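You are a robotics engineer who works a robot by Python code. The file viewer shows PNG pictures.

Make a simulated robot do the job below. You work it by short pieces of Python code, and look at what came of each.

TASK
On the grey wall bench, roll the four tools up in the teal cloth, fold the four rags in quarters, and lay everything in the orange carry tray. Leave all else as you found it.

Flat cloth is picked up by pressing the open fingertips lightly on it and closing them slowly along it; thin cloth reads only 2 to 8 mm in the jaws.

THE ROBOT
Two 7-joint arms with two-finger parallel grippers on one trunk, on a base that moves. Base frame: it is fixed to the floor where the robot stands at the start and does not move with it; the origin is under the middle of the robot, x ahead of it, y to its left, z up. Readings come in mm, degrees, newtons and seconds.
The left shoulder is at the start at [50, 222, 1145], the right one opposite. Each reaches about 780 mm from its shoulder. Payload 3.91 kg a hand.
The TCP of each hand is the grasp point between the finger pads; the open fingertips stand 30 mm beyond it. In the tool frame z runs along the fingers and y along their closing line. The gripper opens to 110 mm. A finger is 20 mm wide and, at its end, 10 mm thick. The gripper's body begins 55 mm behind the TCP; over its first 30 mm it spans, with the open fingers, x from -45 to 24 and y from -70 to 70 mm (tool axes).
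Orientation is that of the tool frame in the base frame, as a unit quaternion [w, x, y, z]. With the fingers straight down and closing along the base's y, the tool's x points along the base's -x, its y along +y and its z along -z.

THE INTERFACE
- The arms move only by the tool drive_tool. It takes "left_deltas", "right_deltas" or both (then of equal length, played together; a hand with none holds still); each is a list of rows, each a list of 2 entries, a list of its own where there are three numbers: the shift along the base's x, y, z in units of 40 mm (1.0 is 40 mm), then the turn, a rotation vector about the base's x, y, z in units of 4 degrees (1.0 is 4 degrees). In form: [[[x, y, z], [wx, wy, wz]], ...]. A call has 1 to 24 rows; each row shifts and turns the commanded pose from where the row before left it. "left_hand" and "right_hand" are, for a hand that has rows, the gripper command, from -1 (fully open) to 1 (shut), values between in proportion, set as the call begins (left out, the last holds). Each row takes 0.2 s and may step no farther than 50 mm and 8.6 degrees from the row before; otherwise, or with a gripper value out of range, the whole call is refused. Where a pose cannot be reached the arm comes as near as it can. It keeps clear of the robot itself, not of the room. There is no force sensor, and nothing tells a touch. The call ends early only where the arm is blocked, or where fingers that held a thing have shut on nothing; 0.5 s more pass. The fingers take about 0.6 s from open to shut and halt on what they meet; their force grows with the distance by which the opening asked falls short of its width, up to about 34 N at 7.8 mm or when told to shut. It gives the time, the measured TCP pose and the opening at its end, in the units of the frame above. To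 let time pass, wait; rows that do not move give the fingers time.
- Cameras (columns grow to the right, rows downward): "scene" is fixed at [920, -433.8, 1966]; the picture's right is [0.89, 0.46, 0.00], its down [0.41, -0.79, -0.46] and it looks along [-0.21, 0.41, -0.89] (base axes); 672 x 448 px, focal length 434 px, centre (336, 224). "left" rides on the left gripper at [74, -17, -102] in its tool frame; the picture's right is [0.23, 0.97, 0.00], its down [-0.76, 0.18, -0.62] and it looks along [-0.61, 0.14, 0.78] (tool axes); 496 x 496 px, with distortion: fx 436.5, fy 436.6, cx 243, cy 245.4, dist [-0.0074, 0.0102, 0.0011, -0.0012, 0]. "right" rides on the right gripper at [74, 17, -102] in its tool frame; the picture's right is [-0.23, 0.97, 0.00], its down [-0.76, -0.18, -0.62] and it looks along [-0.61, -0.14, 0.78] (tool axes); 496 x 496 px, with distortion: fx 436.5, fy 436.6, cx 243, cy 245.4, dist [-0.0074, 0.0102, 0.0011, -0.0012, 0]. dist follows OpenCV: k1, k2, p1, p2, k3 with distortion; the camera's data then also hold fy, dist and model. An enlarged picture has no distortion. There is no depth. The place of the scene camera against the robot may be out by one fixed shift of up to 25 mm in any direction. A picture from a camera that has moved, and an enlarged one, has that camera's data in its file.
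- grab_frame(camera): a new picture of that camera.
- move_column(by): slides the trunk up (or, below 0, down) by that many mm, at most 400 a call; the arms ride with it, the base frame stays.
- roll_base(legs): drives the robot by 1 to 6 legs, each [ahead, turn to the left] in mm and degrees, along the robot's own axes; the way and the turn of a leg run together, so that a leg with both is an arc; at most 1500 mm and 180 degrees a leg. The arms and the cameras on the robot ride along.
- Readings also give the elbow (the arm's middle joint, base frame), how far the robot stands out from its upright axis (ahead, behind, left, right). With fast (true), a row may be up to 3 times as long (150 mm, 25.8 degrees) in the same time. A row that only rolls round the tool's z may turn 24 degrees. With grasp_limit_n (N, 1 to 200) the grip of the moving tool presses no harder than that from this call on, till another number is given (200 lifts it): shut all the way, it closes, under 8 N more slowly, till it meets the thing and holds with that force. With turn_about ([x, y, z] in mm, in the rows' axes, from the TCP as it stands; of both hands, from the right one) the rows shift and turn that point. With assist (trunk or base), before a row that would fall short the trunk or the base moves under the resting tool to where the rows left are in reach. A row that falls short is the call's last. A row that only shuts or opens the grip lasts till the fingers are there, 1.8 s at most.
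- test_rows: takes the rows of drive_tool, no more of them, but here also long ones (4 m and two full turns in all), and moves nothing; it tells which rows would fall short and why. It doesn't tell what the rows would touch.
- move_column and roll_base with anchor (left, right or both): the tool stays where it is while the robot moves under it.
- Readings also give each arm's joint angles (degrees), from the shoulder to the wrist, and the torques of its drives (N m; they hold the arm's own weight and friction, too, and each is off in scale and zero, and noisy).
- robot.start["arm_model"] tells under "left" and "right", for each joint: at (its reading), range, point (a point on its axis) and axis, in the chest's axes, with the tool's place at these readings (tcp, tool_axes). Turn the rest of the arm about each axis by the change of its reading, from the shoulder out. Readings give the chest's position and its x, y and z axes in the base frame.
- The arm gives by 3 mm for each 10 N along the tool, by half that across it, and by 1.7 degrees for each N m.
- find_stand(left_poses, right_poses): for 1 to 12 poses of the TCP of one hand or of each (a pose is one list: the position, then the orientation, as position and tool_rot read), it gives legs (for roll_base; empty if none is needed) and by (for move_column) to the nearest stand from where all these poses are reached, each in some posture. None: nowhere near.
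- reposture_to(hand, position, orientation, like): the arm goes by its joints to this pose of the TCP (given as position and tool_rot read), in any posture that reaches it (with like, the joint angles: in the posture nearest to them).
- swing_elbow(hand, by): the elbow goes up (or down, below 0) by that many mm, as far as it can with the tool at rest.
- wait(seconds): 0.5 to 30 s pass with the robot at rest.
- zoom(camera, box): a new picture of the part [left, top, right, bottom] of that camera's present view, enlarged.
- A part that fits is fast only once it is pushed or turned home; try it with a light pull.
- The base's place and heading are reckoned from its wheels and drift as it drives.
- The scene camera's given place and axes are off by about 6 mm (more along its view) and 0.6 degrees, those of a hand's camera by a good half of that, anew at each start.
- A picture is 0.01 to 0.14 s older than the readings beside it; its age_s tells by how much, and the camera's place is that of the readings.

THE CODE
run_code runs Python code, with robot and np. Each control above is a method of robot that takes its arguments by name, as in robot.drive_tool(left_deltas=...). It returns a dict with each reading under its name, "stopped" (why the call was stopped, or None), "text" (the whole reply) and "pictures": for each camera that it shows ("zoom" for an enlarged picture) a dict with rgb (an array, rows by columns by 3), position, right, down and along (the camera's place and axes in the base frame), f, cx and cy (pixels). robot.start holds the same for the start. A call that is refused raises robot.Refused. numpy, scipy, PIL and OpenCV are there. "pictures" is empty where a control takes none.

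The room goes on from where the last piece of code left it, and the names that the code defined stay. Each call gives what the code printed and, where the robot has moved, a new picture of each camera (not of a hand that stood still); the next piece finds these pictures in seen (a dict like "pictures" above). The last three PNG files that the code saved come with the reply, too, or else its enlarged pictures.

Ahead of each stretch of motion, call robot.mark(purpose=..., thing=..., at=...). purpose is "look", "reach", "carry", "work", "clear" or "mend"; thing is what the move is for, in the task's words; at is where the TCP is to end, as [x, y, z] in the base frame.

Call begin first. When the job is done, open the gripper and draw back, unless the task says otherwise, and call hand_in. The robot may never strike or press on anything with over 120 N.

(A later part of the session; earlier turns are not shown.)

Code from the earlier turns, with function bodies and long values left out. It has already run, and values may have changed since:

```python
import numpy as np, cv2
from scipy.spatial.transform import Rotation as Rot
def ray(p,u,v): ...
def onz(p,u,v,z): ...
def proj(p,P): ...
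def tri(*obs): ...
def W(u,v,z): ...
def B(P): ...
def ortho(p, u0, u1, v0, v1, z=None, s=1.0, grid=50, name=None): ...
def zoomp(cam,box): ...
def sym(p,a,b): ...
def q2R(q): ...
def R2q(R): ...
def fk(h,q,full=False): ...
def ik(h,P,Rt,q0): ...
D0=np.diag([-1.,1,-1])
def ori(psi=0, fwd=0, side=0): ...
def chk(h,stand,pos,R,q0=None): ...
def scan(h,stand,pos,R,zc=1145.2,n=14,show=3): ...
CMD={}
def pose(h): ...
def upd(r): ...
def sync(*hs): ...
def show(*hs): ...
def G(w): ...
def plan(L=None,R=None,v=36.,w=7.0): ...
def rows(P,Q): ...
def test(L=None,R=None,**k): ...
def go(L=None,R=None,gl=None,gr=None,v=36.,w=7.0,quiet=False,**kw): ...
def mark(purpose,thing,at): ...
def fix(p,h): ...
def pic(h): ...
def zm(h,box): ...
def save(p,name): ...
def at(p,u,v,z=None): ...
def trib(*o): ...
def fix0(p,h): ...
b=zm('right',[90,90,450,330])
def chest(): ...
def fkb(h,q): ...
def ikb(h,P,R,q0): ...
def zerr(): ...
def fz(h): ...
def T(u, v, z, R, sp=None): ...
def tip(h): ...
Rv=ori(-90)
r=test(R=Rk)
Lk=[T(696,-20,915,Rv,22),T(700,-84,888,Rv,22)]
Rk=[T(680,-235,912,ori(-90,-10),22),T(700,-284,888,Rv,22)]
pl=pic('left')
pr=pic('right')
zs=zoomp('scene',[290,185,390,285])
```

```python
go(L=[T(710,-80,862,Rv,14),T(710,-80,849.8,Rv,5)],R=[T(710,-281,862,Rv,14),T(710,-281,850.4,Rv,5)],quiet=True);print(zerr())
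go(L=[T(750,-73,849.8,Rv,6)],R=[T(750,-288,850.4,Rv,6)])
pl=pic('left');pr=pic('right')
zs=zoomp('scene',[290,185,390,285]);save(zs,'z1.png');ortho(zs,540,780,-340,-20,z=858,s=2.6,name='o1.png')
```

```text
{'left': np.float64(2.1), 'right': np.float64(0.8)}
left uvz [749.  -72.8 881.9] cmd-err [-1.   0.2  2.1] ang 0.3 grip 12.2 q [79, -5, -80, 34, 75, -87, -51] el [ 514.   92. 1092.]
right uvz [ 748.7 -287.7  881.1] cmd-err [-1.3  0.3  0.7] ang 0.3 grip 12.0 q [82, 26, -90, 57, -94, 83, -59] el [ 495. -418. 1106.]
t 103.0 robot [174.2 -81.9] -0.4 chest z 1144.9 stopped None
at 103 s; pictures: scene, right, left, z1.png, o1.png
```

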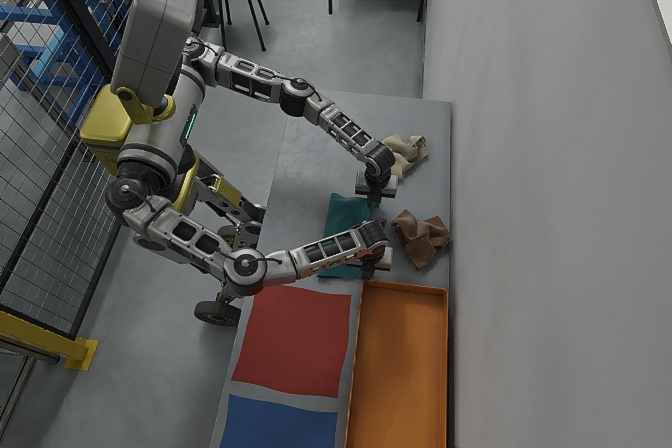

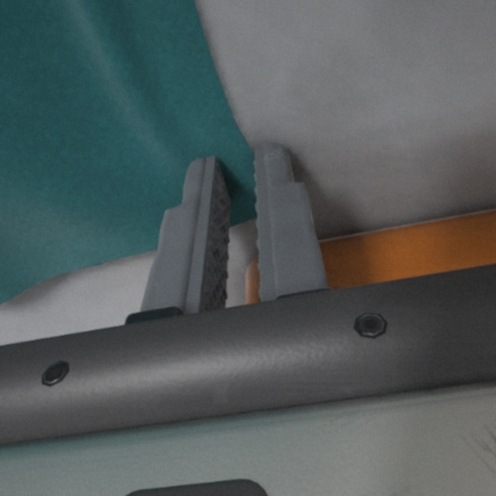

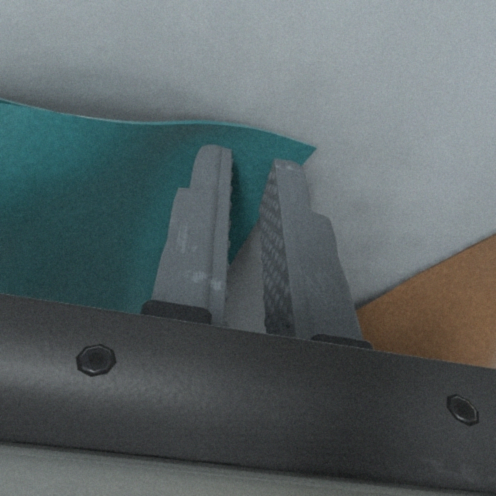

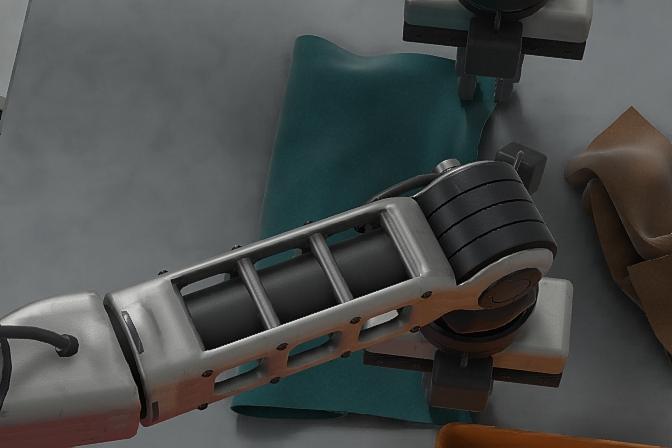

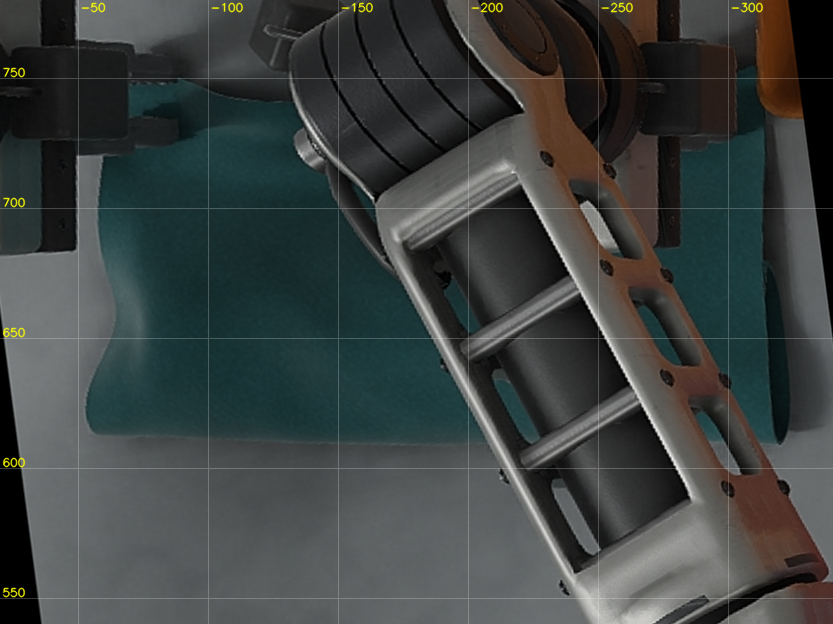

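```python
mark('reach','teal roll',(651,-73,884))
go(L=[T(746,-73,880,Rv,16),T(651,-73,897,Rv)],R=[T(746,-288,880,Rv,16),T(651,-289,897,Rv)],gl=92,gr=92,quiet=True)
r=upd(robot.roll_base(legs=[[135,0]],anchor='both'));sync();show()
pl=pic('left');pr=pic('right')
save(np.hstack([ortho(pl,580,780,-220,-20,z=858,s=2.5),ortho(pr,580,780,-380,-180,z=858,s=2.5)]),'o1.png')
zs=zoomp('scene',[290,185,390,285]);save(zs,'z1.png')
```

```text
left uvz [649.6 -74.  927.2] cmd-err [0. 0. 0.] ang 0.0 grip 92.4 q [76, 18, -81, 112, 79, -99, 2] el [ 641.  211. 1077.]
right uvz [ 649.  -290.2  926.6] cmd-err [0. 0. 0.] ang 0.0 grip 91.9 q [85, 59, -91, 127, -95, 88, -21] el [ 525. -551. 1130.]
t 108.3 robot [305.1 -83. ] -0.5 chest z 1144.1 stopped None
at 108 s; pictures: scene, right, left, o1.png, z1.png
```

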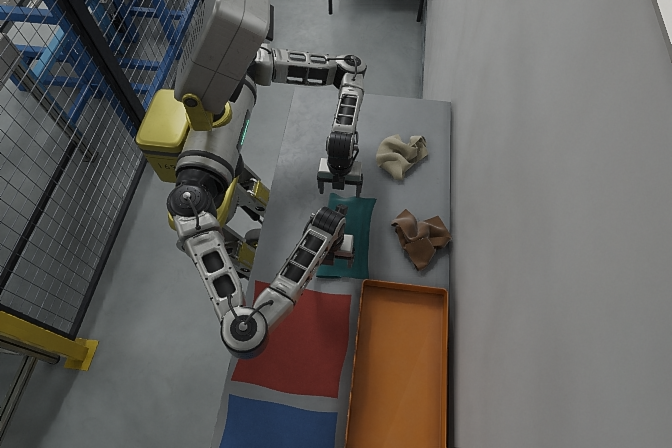

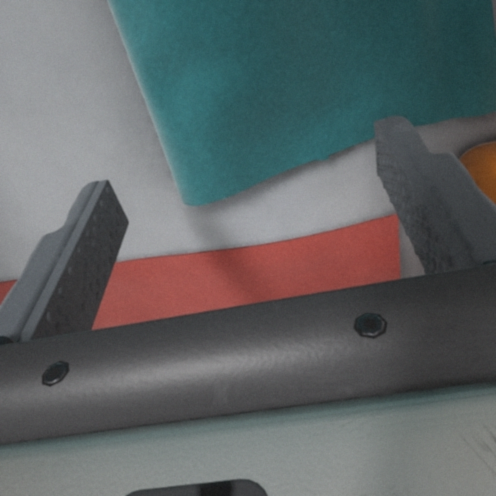

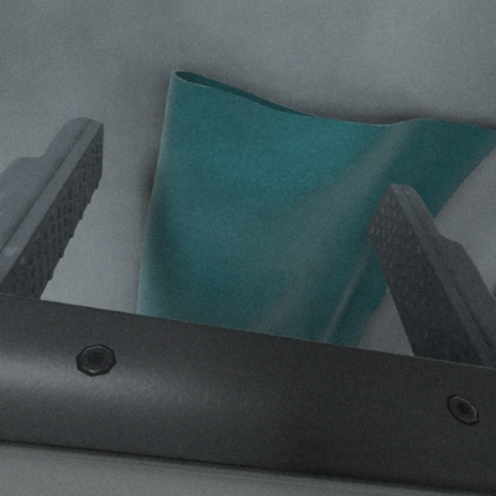

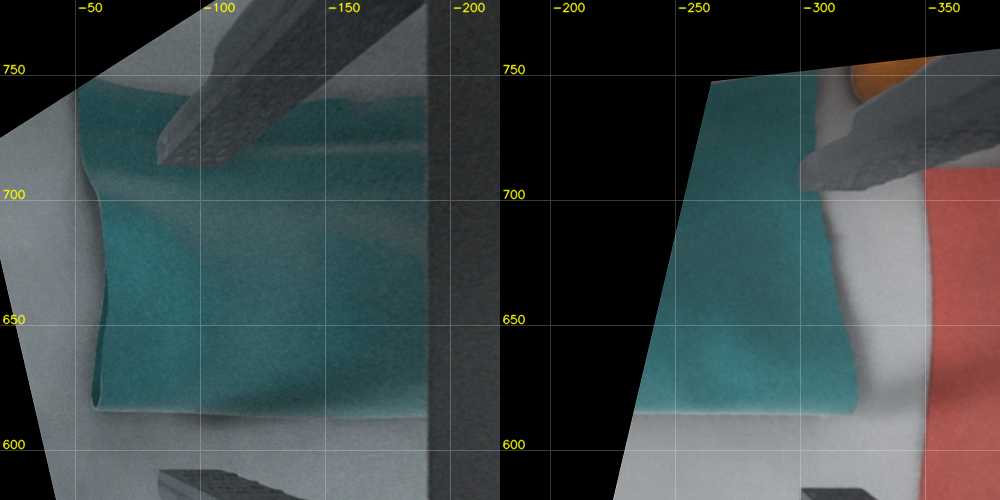

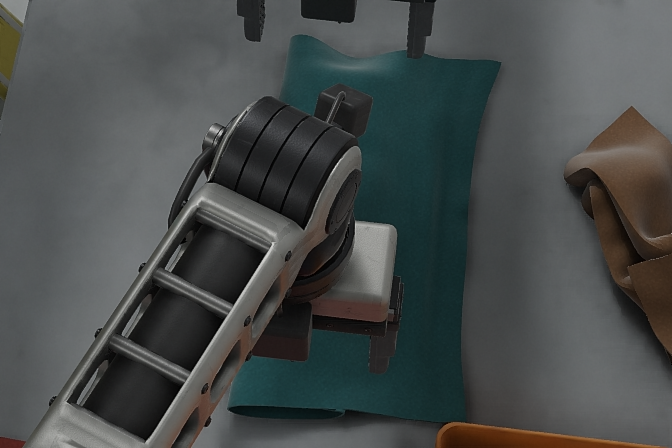

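```python
go(L=[T(656,-73,866,Rv,16),T(656,-73,852.3,Rv,7)],R=[T(654,-291,866,Rv,16),T(654,-291,853,Rv,7)],quiet=True)
mark('work','teal roll',(655,-73,883))
go(L=[(None,None)],R=[(None,None)],gl=0,gr=0,grasp_limit_n=14)
zs=zoomp('scene',[290,185,390,285]);save(zs,'z1.png')
```

```text
left uvz [655.2 -73.1 882.7] cmd-err [-0.8 -0.1  0.4] ang 0.2 grip 5.0 q [72, 19, -85, 109, 73, -94, -1] el [ 633.  215. 1055.]
right uvz [ 654.  -290.7  883.2] cmd-err [0.  0.3 0.2] ang 0.4 grip 6.0 q [80, 58, -94, 125, -101, 83, -22] el [ 527. -547. 1112.]
t 115.1 robot [305.1 -83. ] -0.5 chest z 1144.1 stopped None
at 116 s; pictures: scene, right, left, z1.png
```

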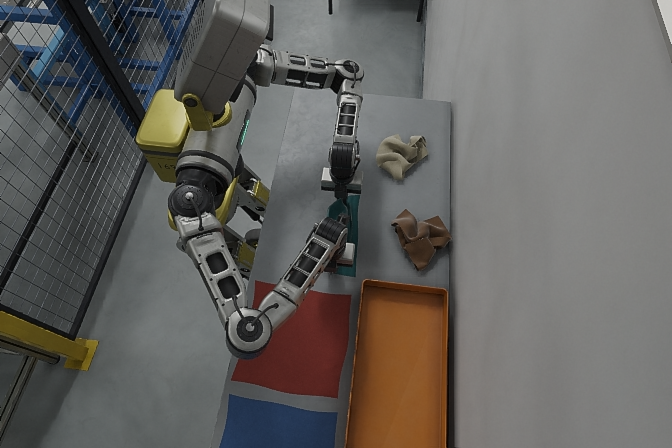

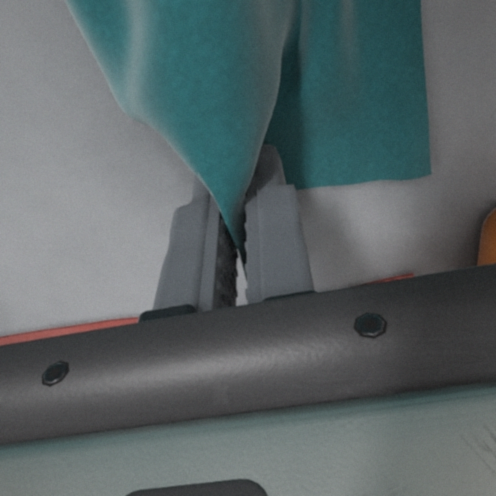

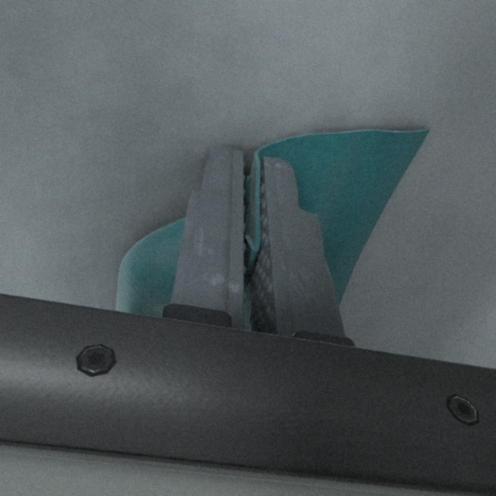

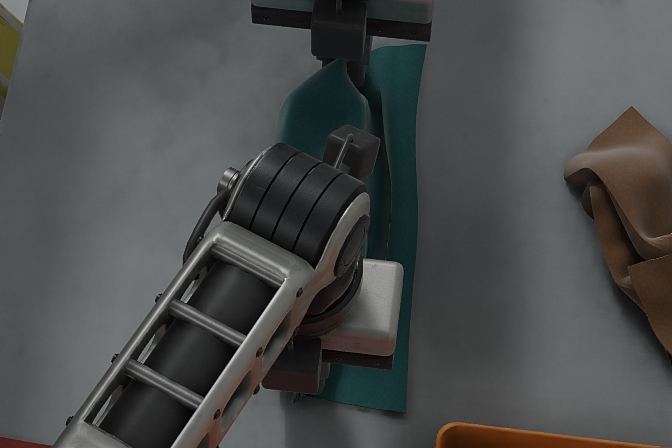

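```python
Lk=[T(657,-74,875,ori(-90,-4),8),T(664,-75,912,ori(-90,-18),10)]
Rk=[T(655,-290,875,ori(-90,-4),8),T(662,-289,912,ori(-90,-18),10)]
mark('work','teal roll',(745,-75,890))
r=test(L=Lk,R=Rk)
if 'every row' in r['text']: go(L=Lk,R=Rk,gl=0,gr=0,grasp_limit_n=30,w=4)
zs=zoomp('scene',[290,185,390,285]);save(zs,'z1.png')
```

```text
7 rows: every row is in reach
left uvz [672.8 -75.7 940.9] cmd-err [-0.5 -0.7  0.4] ang 0.3 grip 4.1 q [79, 16, -80, 94, 97, -101, -11] el [ 647.  198. 1090.]
right uvz [ 671.6 -288.9  941.2] cmd-err [0.3 0.1 0.7] ang 0.1 grip 5.8 q [86, 50, -89, 108, -78, 98, -31] el [ 560. -522. 1129.]
t 118.4 robot [305.1 -83. ] -0.5 chest z 1143.3 stopped None
at 119 s; pictures: scene, right, left, z1.png
```

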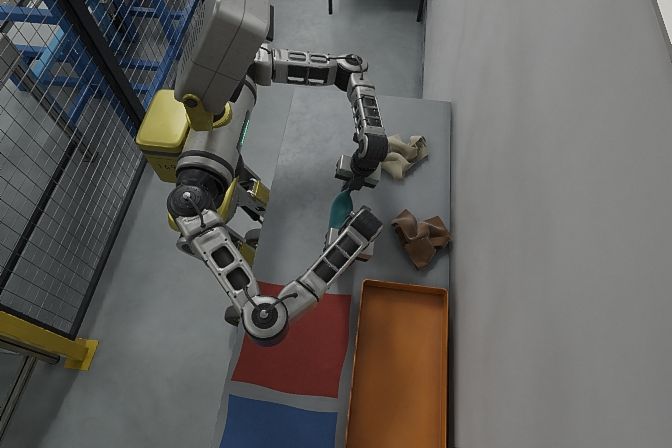

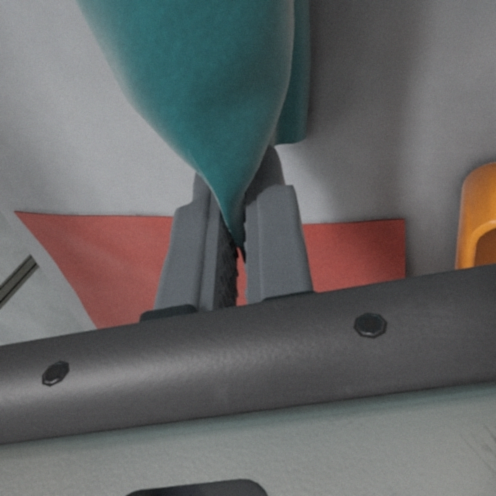

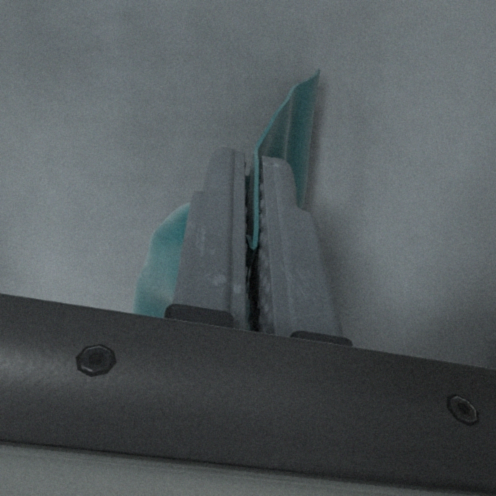

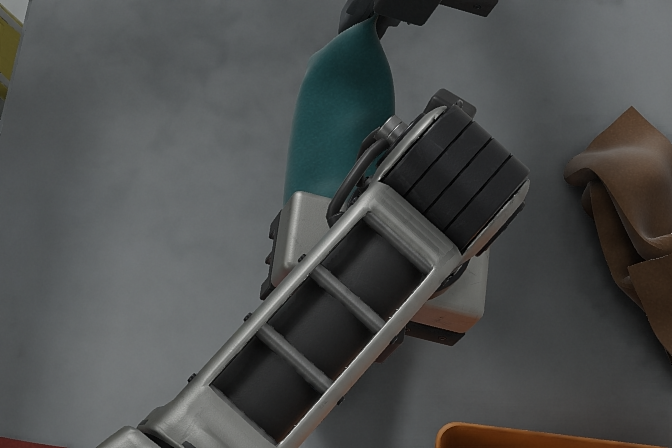

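```python
path=[(690,909,-16,14),(704,897,-12,8),(745,865,0,8),(757,856,4,6)]
Lk=[T(u+1,-75,z,ori(-90,f),s) for u,z,f,s in path]
Rk=[T(u-1,-289,z,ori(-90,f),s) for u,z,f,s in path]
mark('work','teal roll',Lk[-1][0])
r=test(L=Lk,R=Rk)
if 'every row' in r['text']: go(L=Lk,R=Rk,w=4)
zs=zoomp('scene',[320,185,420,285]);save(zs,'z1.png')
```

```text
13 rows: every row is in reach
left uvz [756.  -74.9 886. ] cmd-err [0.1 0.1 0.1] ang 0.4 grip 4.1 q [77, 15, -87, 89, 74, -88, -16] el [ 644.  198. 1082.]
right uvz [ 753.9 -288.7  886. ] cmd-err [0.  0.3 0.1] ang 0.1 grip 5.8 q [82, 48, -92, 104, -101, 81, -33] el [ 566. -516. 1113.]
t 122.3 robot [305.1 -83. ] -0.5 chest z 1144.6 stopped None
at 123 s; pictures: scene, right, left, z1.png
```

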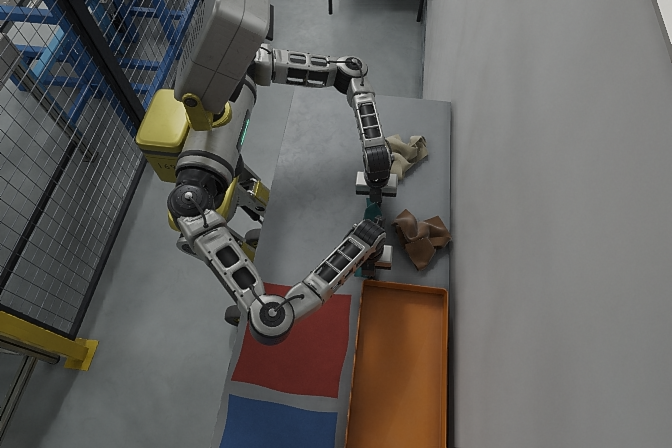

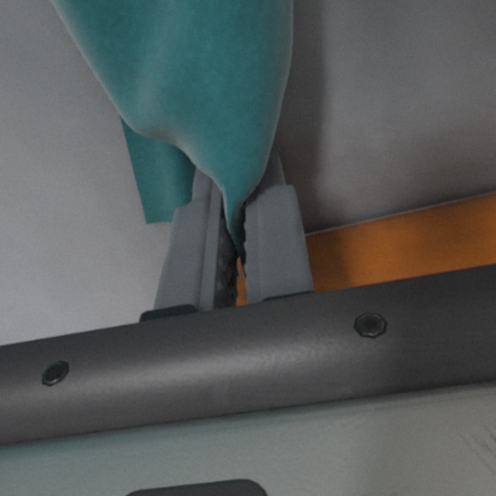

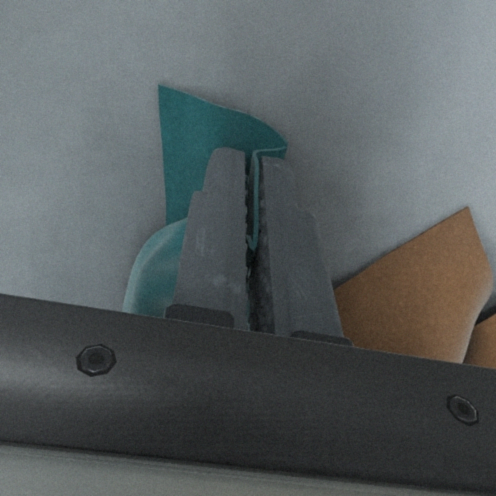

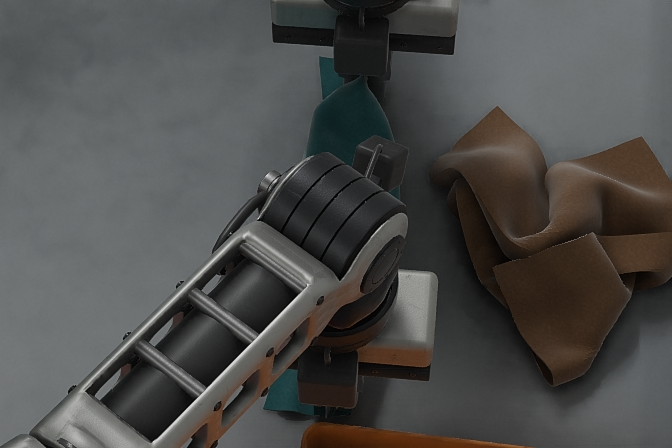

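```python
mark('clear','teal roll',(750,-65,960))
go(L=[(None,None)],R=[(None,None)],gl=72,gr=72,grasp_limit_n=200,quiet=True)
go(L=[T(757,-70,895,Rv,14),T(750,-45,935,ori(-80))],R=[T(755,-292,895,Rv,14),T(725,-292,935,ori(-80))])
zs=zoomp('scene',[320,185,420,285]);save(zs,'z1.png')
zb=zoomp('scene',[362,125,442,190]);save(zb,'z2.png')
```

```text
left uvz [750.  -44.9 965. ] cmd-err [-0.   0.1  0. ] ang 0.4 grip 72.0 q [84, 20, -80, 93, 85, -97, -8] el [ 644.  222. 1118.]
right uvz [ 725.1 -292.5  964.9] cmd-err [ 0.1 -0.5 -0.1] ang 0.3 grip 72.5 q [89, 51, -87, 110, -90, 92, -42] el [ 555. -527. 1143.]
t 125.7 robot [305.1 -83. ] -0.5 chest z 1144.2 stopped None
at 126 s; pictures: scene, right, left, z1.png, z2.png
```

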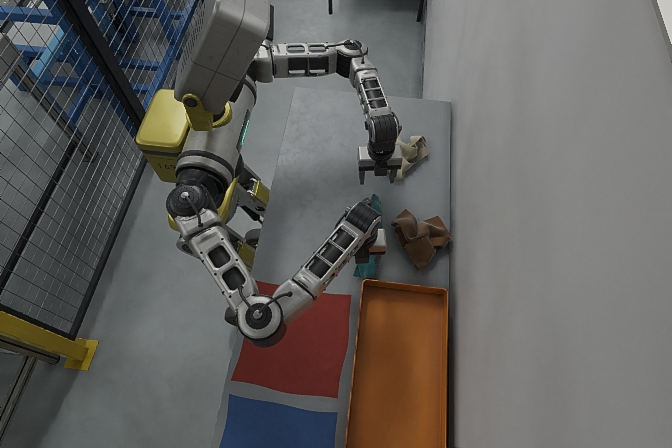

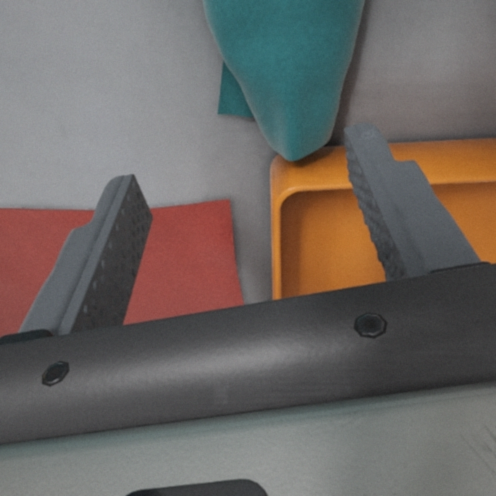

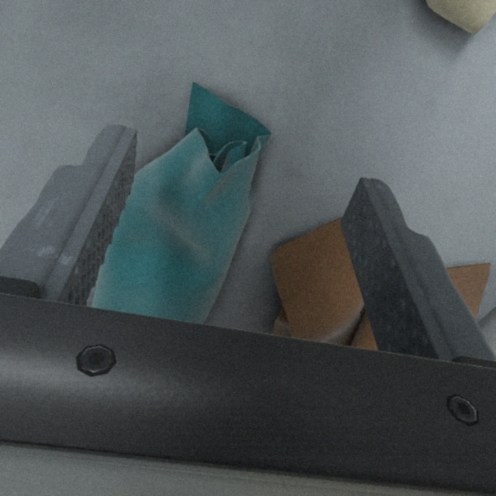

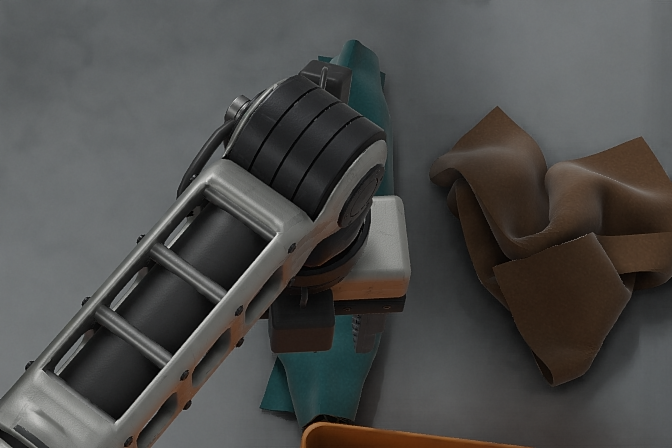

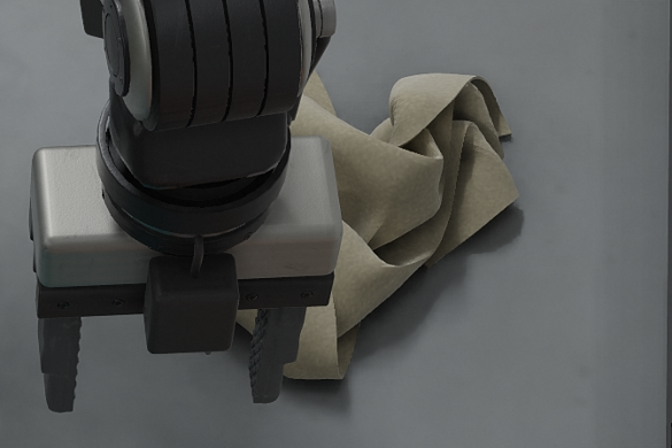

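```python
def fixs(p):
    p=dict(p);p['position']=np.array(p['position'])+W(6,4.5,0);return p
def zsc(box): return fixs(zoomp('scene',box))
zb=zsc([385,203,460,275]);save(zb,'z1.png')
pl=pic('left')
save(np.hstack([ortho(zb,770,1000,-290,-30,z=853,s=2.4),ortho(b,770,1000,-290,-30,z=853,s=2.4)]),'o1.png')
save(zm('left',[246,150,496,400]),'z2.png')
```

```text
at 126 s; pictures: z1.png, o1.png, z2.png
```

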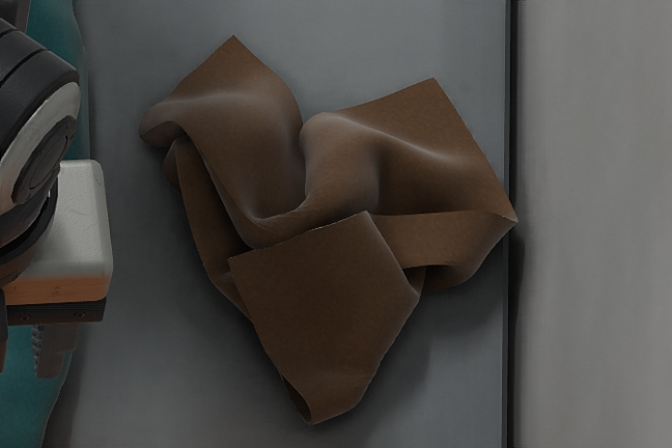

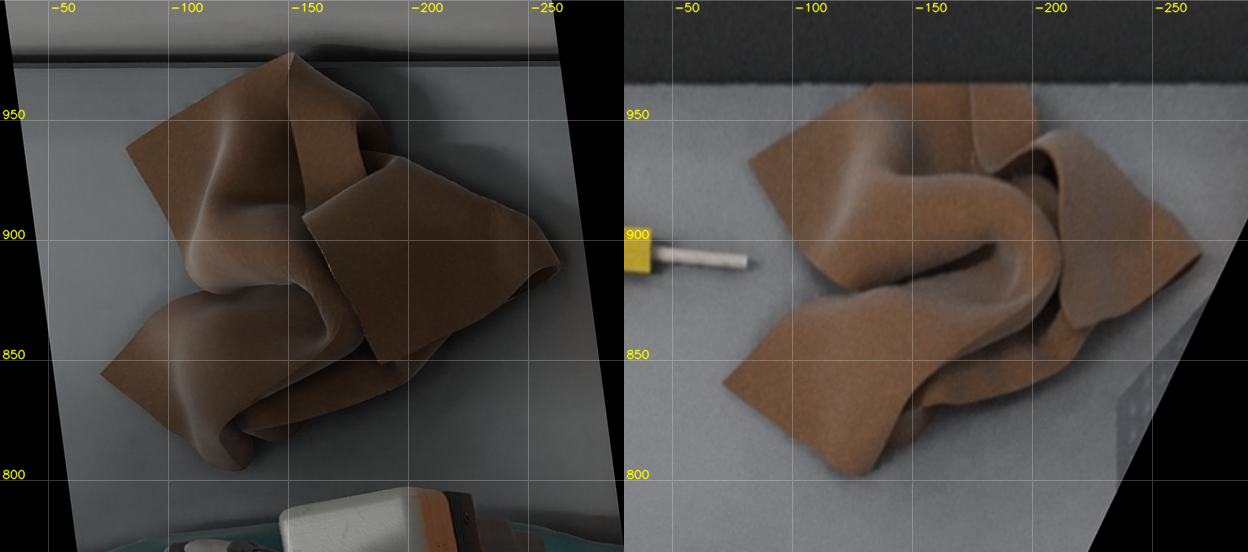

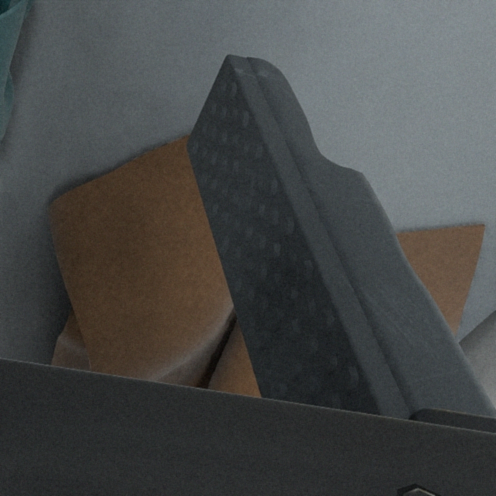

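```python
def oril(psi,lean):
    # lean about the closing axis, fingers pointing away from the camera side
    return Rot.from_euler('z',psi,degrees=True).as_matrix()@Rot.from_euler('y',-lean,degrees=True).as_matrix()@D0
def C(u,v,z,R,sp=None):
    # key from the lowest edge of the fingertips
    x=R[:,0];s=0 if abs(x[2])<0.03 else -np.sign(x[2])
    P=np.array([u,v,z],float)-30*R[:,2]-10*s*x
    return (P,R) if sp is None else (P,R,sp)
RBr=oril(-14,22)
mark('reach','brown rag',C(926,-105,851,RBr)[0])
Lk=[T(755,50,975,ori(-40)),T(770,110,985,ori(5))]
Rk=[T(830,-200,950,oril(-45,12)),C(922,-103,900,RBr,26)]
r=test(L=Lk+[(None,None)],R=Rk+[C(926,-105,850,RBr)])
if 'every row' in r['text']: go(L=Lk,R=Rk,gl=30,gr=30)
pr=pic('right');pl=pic('left')
ortho(pr,820,990,-200,-20,z=852,s=4,grid=10,name='o1.png')
```

```text
14 rows: every row is in reach
left uvz [ 770.   110.4 1015.2] cmd-err [-0.   0.4  0.2] ang 0.3 grip 29.5 q [86, 43, -74, 97, 89, -104, 59] el [ 590.  327. 1137.]
right uvz [ 920.1 -102.3  932. ] cmd-err [0.  0.3 0.4] ang 0.3 grip 30.7 q [89, 1, -96, 52, -108, 75, -111] el [ 654. -293. 1136.]
t 128.8 robot [305.1 -83. ] -0.5 chest z 1145.1 stopped None
at 129 s; pictures: scene, right, left, o1.png
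```

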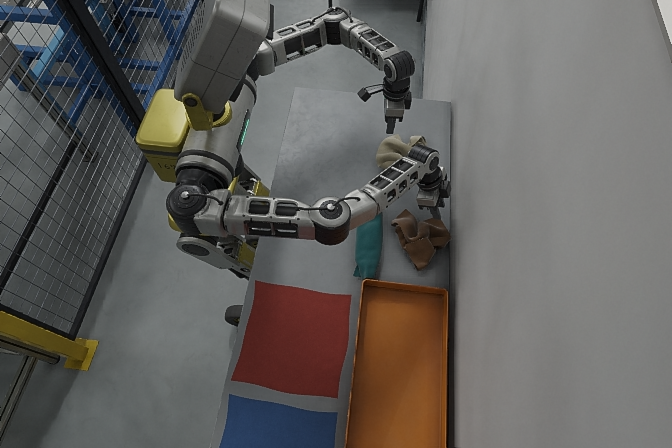

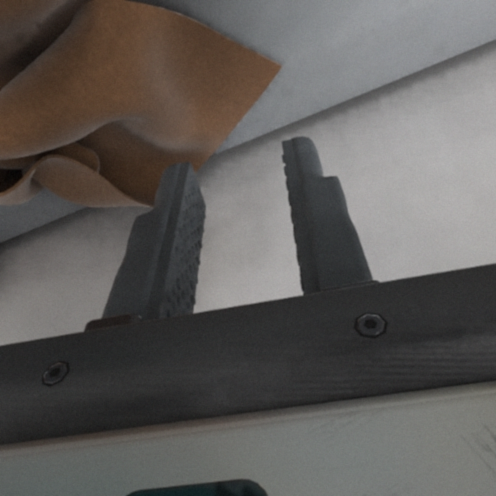

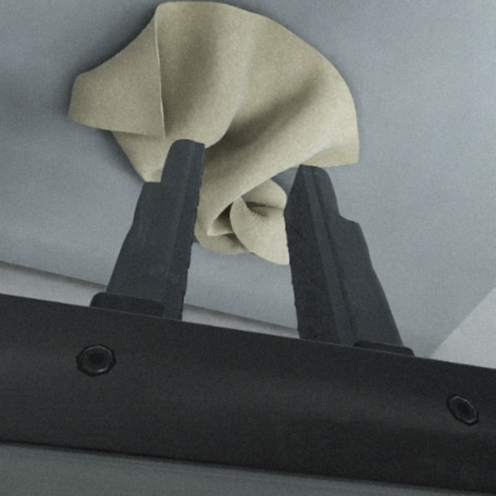

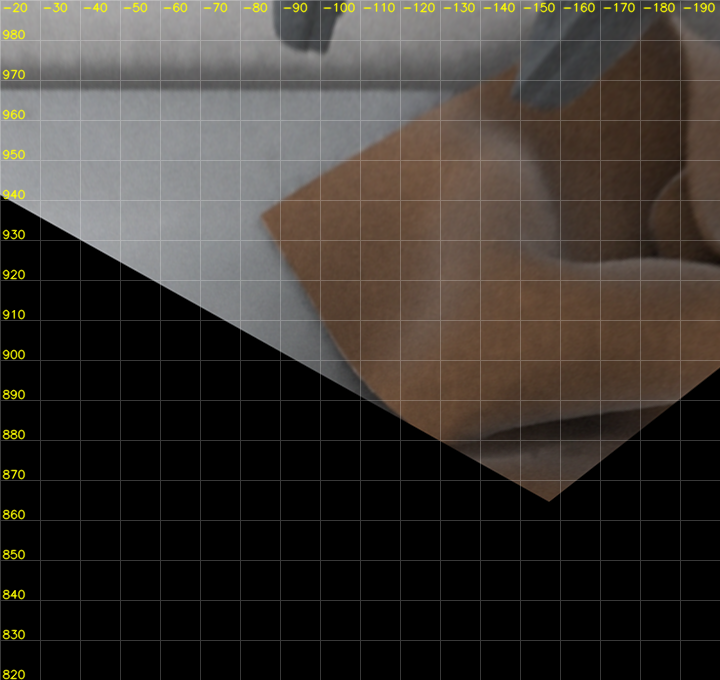

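```python
L_beige=pl
zbe=zm('left',[40,0,380,300]);save(zbe,'beige1.png')
go(R=[C(926.6,-108,866,RBr,14),C(926.6,-108,849.5,RBr,5)]);print(zerr())
```

```text
right uvz [ 924.8 -107.   882.4] cmd-err [0.1 0.5 1.3] ang 0.1 grip 27.6 q [84, 0, -98, 48, -110, 70, -112] el [ 652. -287. 1110.]
t 130.6 robot [305.1 -83. ] -0.5 chest z 1145.1 stopped None
{'left': np.float64(0.3), 'right': np.float64(1.3)}
at 131 s; pictures: scene, right, beige1.png
```

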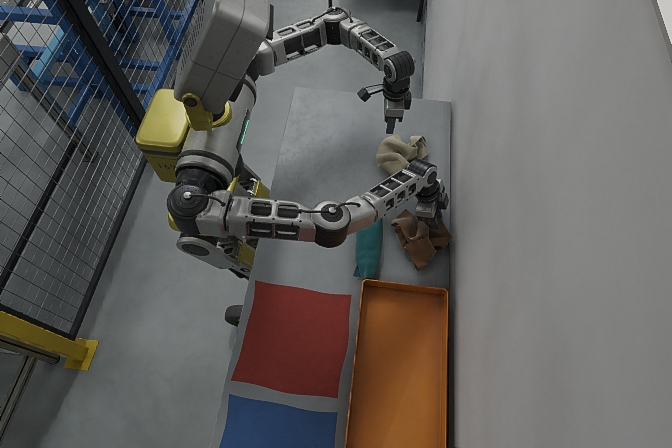

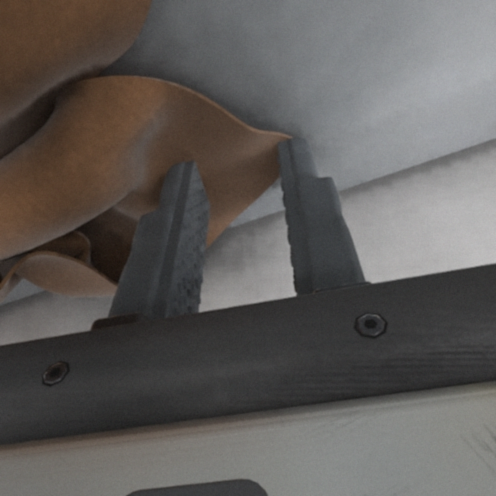

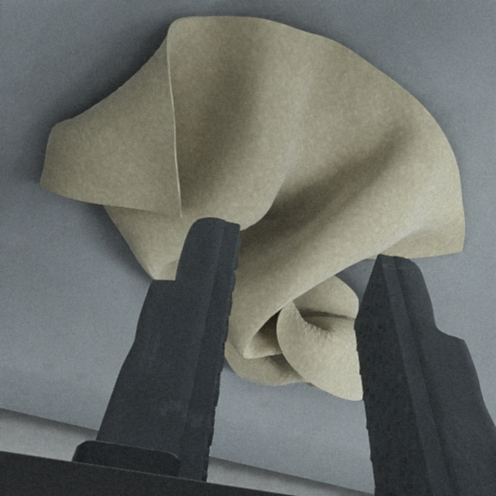

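```python
mark('work','brown rag',CMD['right'][0])
go(R=[(None,None)],gr=0,grasp_limit_n=7)
save(zm('right',[130,40,370,280]),'z2.png')
```

```text
right uvz [ 924.6 -107.3  882.4] cmd-err [-0.1  0.2  1.3] ang 0.5 grip 1.9 q [84, 0, -98, 49, -110, 70, -112] el [ 651. -289. 1110.]
t 132.3 robot [305.1 -83. ] -0.5 chest z 1145.1 stopped None
at 132 s; pictures: scene, right, z2.png
```

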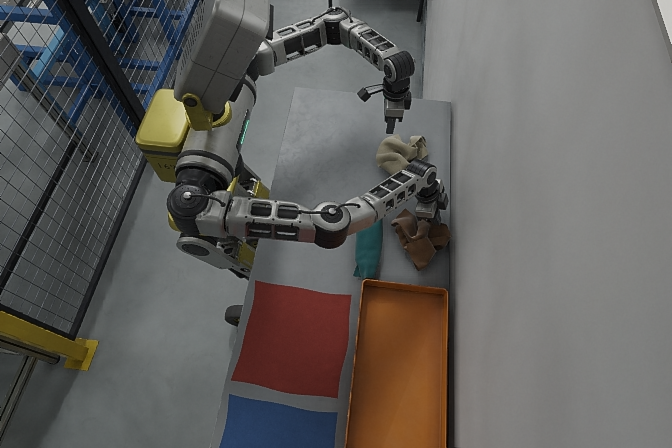

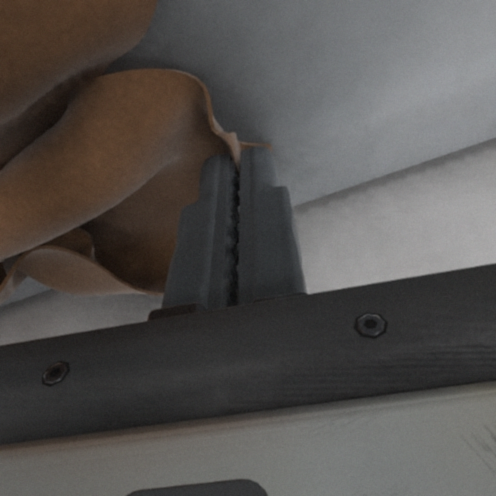

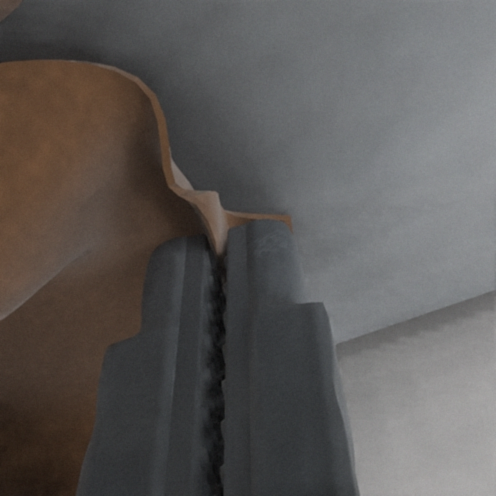

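```python
mark('work','brown rag',(890,-262,965))
RA=ori(5)
Rk=[C(922,-115,900,RBr,14),C(905,-190,940,oril(-14,20),20),C(893,-262,935,oril(-14,16),20)]
Lk=[T(785,95,980,RA),T(815,30,950,RA),T(832,-50,915,RA)]
r=test(L=Lk,R=Rk)
if 'every row' in r['text']: go(L=Lk,R=Rk,gr=0,grasp_limit_n=20)
pl=pic('left')
ortho(pl,770,960,-200,-20,z=852,s=4,grid=10,name='o1.png')
zb=zsc([375,195,465,285]);save(zb,'z1.png')
```

```text
12 rows: every row is in reach
left uvz [832.  -50.6 945.6] cmd-err [-0.  -0.6  0.6] ang 0.2 grip 29.5 q [84, 11, -80, 67, 81, -95, 60] el [ 653.  175. 1114.]
right uvz [ 894.5 -262.8  967. ] cmd-err [ 0.2 -0.4  0.4] ang 0.3 grip 2.2 q [93, 30, -94, 74, -100, 80, -121] el [ 623. -437. 1156.]
t 135.2 robot [305.1 -83. ] -0.5 chest z 1144.0 stopped None
at 135 s; pictures: scene, right, left, o1.png, z1.png
```

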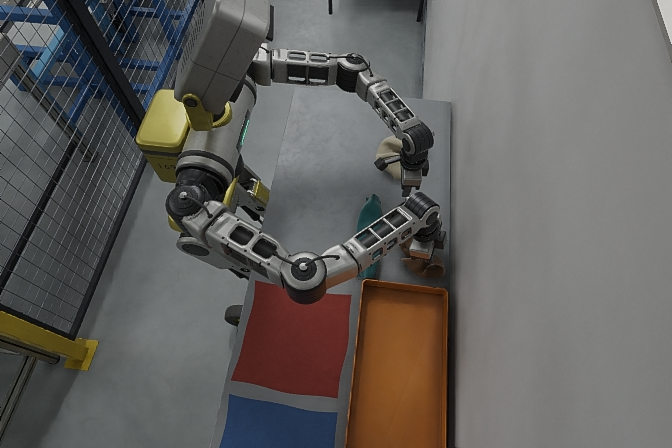

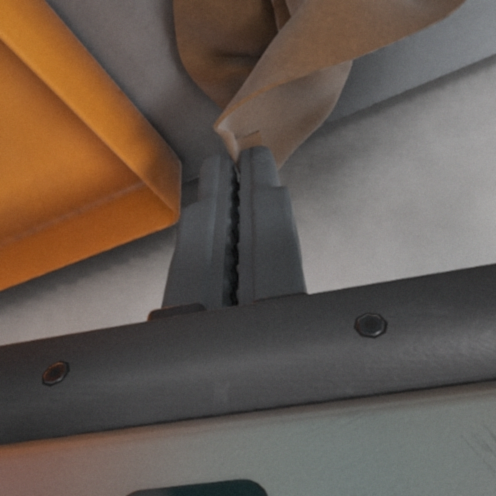

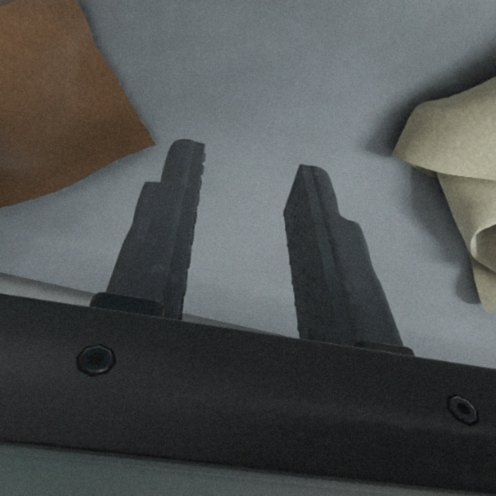

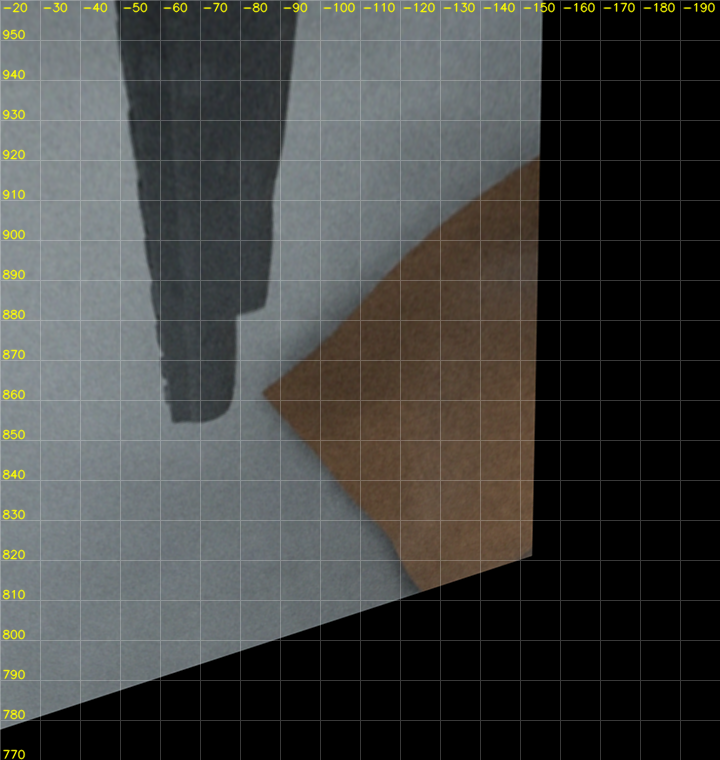

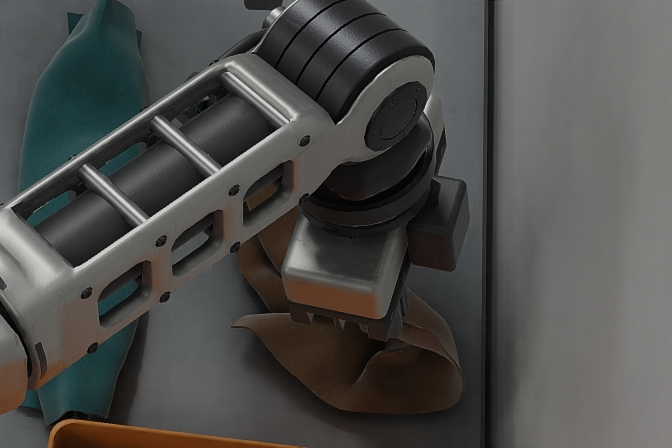

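```python
RA=ori(0)
mark('reach','brown rag',(862,-113,880))
Lk=[T(858,-108,890,RA,20),T(861.5,-113,866,RA,12),T(861.5,-113,849.3,RA,5)]
r=test(L=Lk)
if 'every row' in r['text']: go(L=Lk);print(zerr())
```

```text
9 rows: every row is in reach
left uvz [ 861.4 -114.   883.5] cmd-err [-0.1 -1.   4.2] ang 0.4 grip 29.5 q [79, -8, -82, 38, 76, -87, 45] el [ 646.   78. 1092.]
t 137.6 robot [305.1 -83. ] -0.5 chest z 1144.1 stopped None
{'left': np.float64(4.2), 'right': np.float64(0.7)}
at 138 s; pictures: scene, left
```

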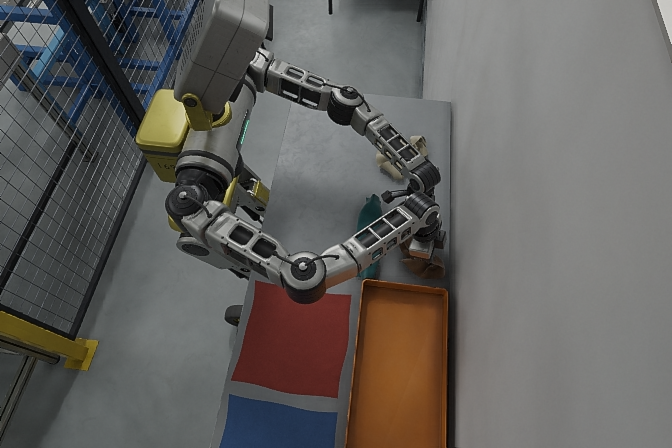

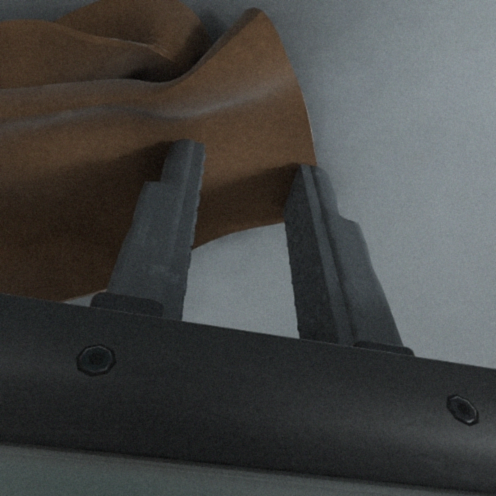

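```python
zl=zm('left',[110,0,390,280]);save(zl,'z2.png')
ortho(zl,790,930,-190,-60,z=853,s=5,grid=10,name='o1.png')
```

```text
at 138 s; pictures: z2.png, o1.png
```

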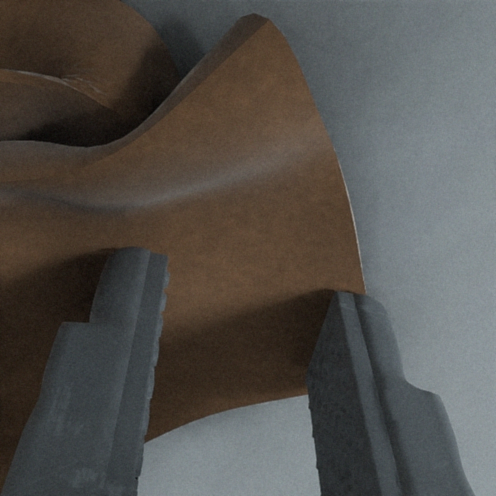

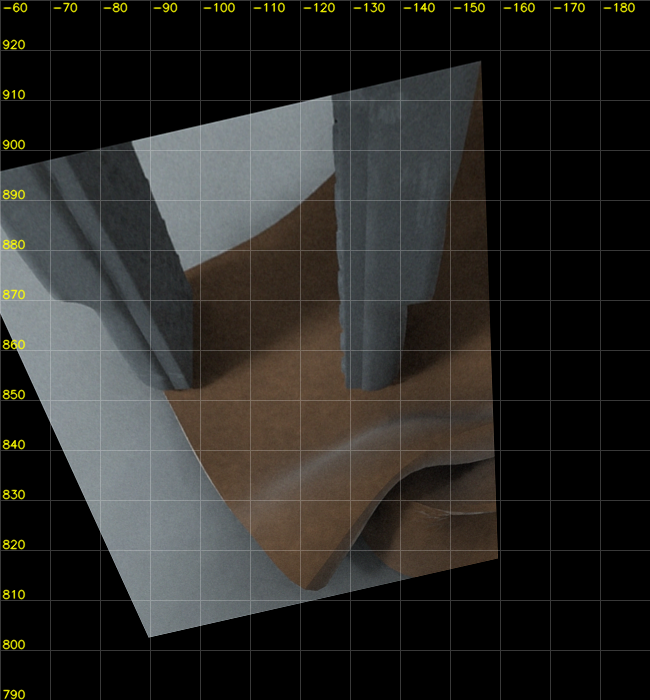

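```python
mark('work','brown rag',CMD['left'][0])
go(L=[T(861.5,-113,850.3,RA,5)],gl=0,grasp_limit_n=7)
save(zm('left',[130,20,370,260]),'z2.png')
```

```text
left uvz [ 861.5 -114.5  883.6] cmd-err [-0.  -1.5  3.3] ang 0.3 grip 12.5 q [79, -8, -82, 37, 76, -87, 45] el [ 646.   76. 1093.]
t 139.0 robot [305.1 -83. ] -0.5 chest z 1144.0 stopped None
at 140 s; pictures: scene, left, z2.png
```

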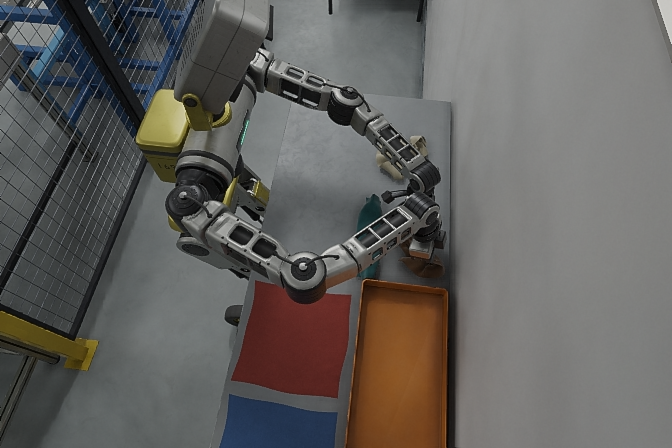

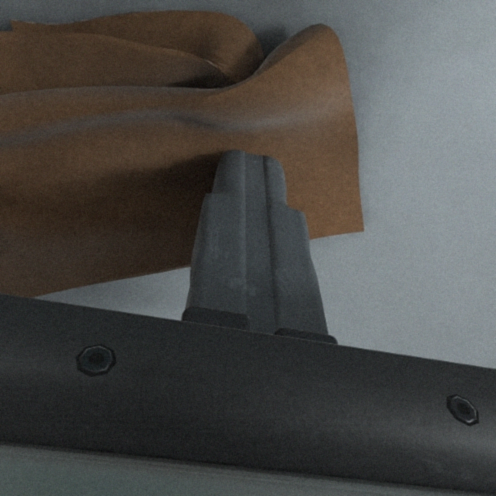

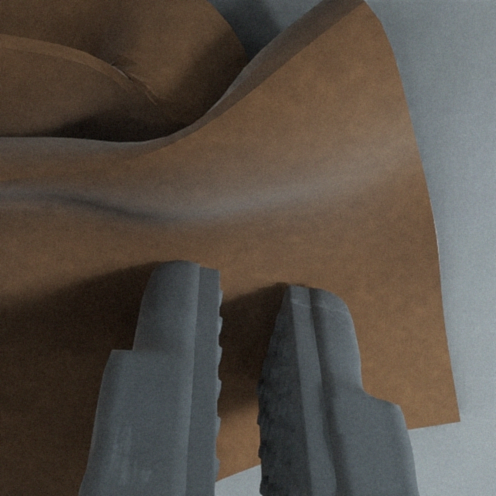

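```python
pl=pic('left');ortho(pl,790,930,-190,-50,z=852,s=5,grid=10,name='o1.png')
print(at(pl,362,231,851.5))
```

```text
[874.0904223  -67.93187761 851.5       ]
at 140 s; pictures: o1.png
```

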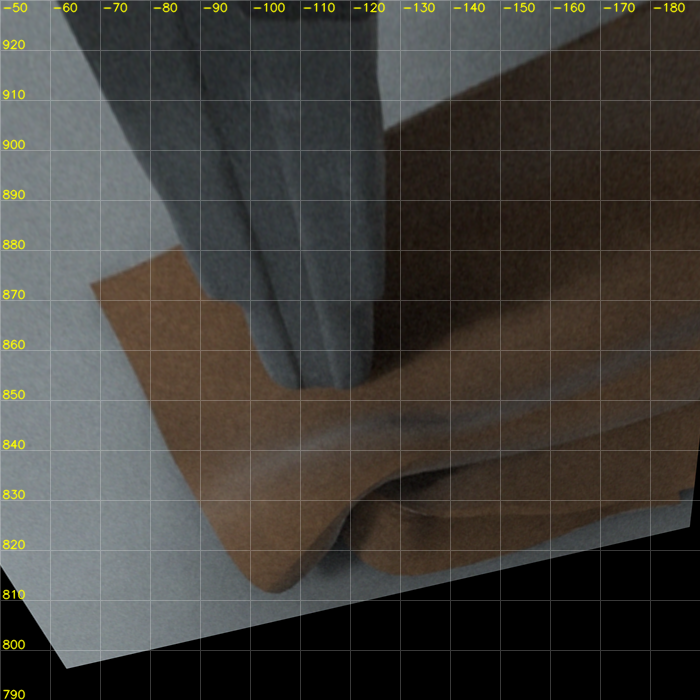

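```python
RA=ori(20)
mark('mend','brown rag',(874,-88,880))
go(L=[T(862,-112,862,ori(2),9),T(873.7,-88,862,RA,14),T(873.7,-88,849.6,RA,5)],gl=27,grasp_limit_n=200,w=6);print(zerr())
```

```text
left uvz [874.1 -88.4 881.7] cmd-err [ 0.4 -0.4  2.1] ang 0.2 grip 26.9 q [80, -5, -83, 37, 78, -86, 62] el [ 648.   91. 1094.]
t 141.6 robot [305.1 -83. ] -0.5 chest z 1144.0 stopped None
{'left': np.float64(2.1), 'right': np.float64(0.8)}
at 142 s; pictures: scene, left
```

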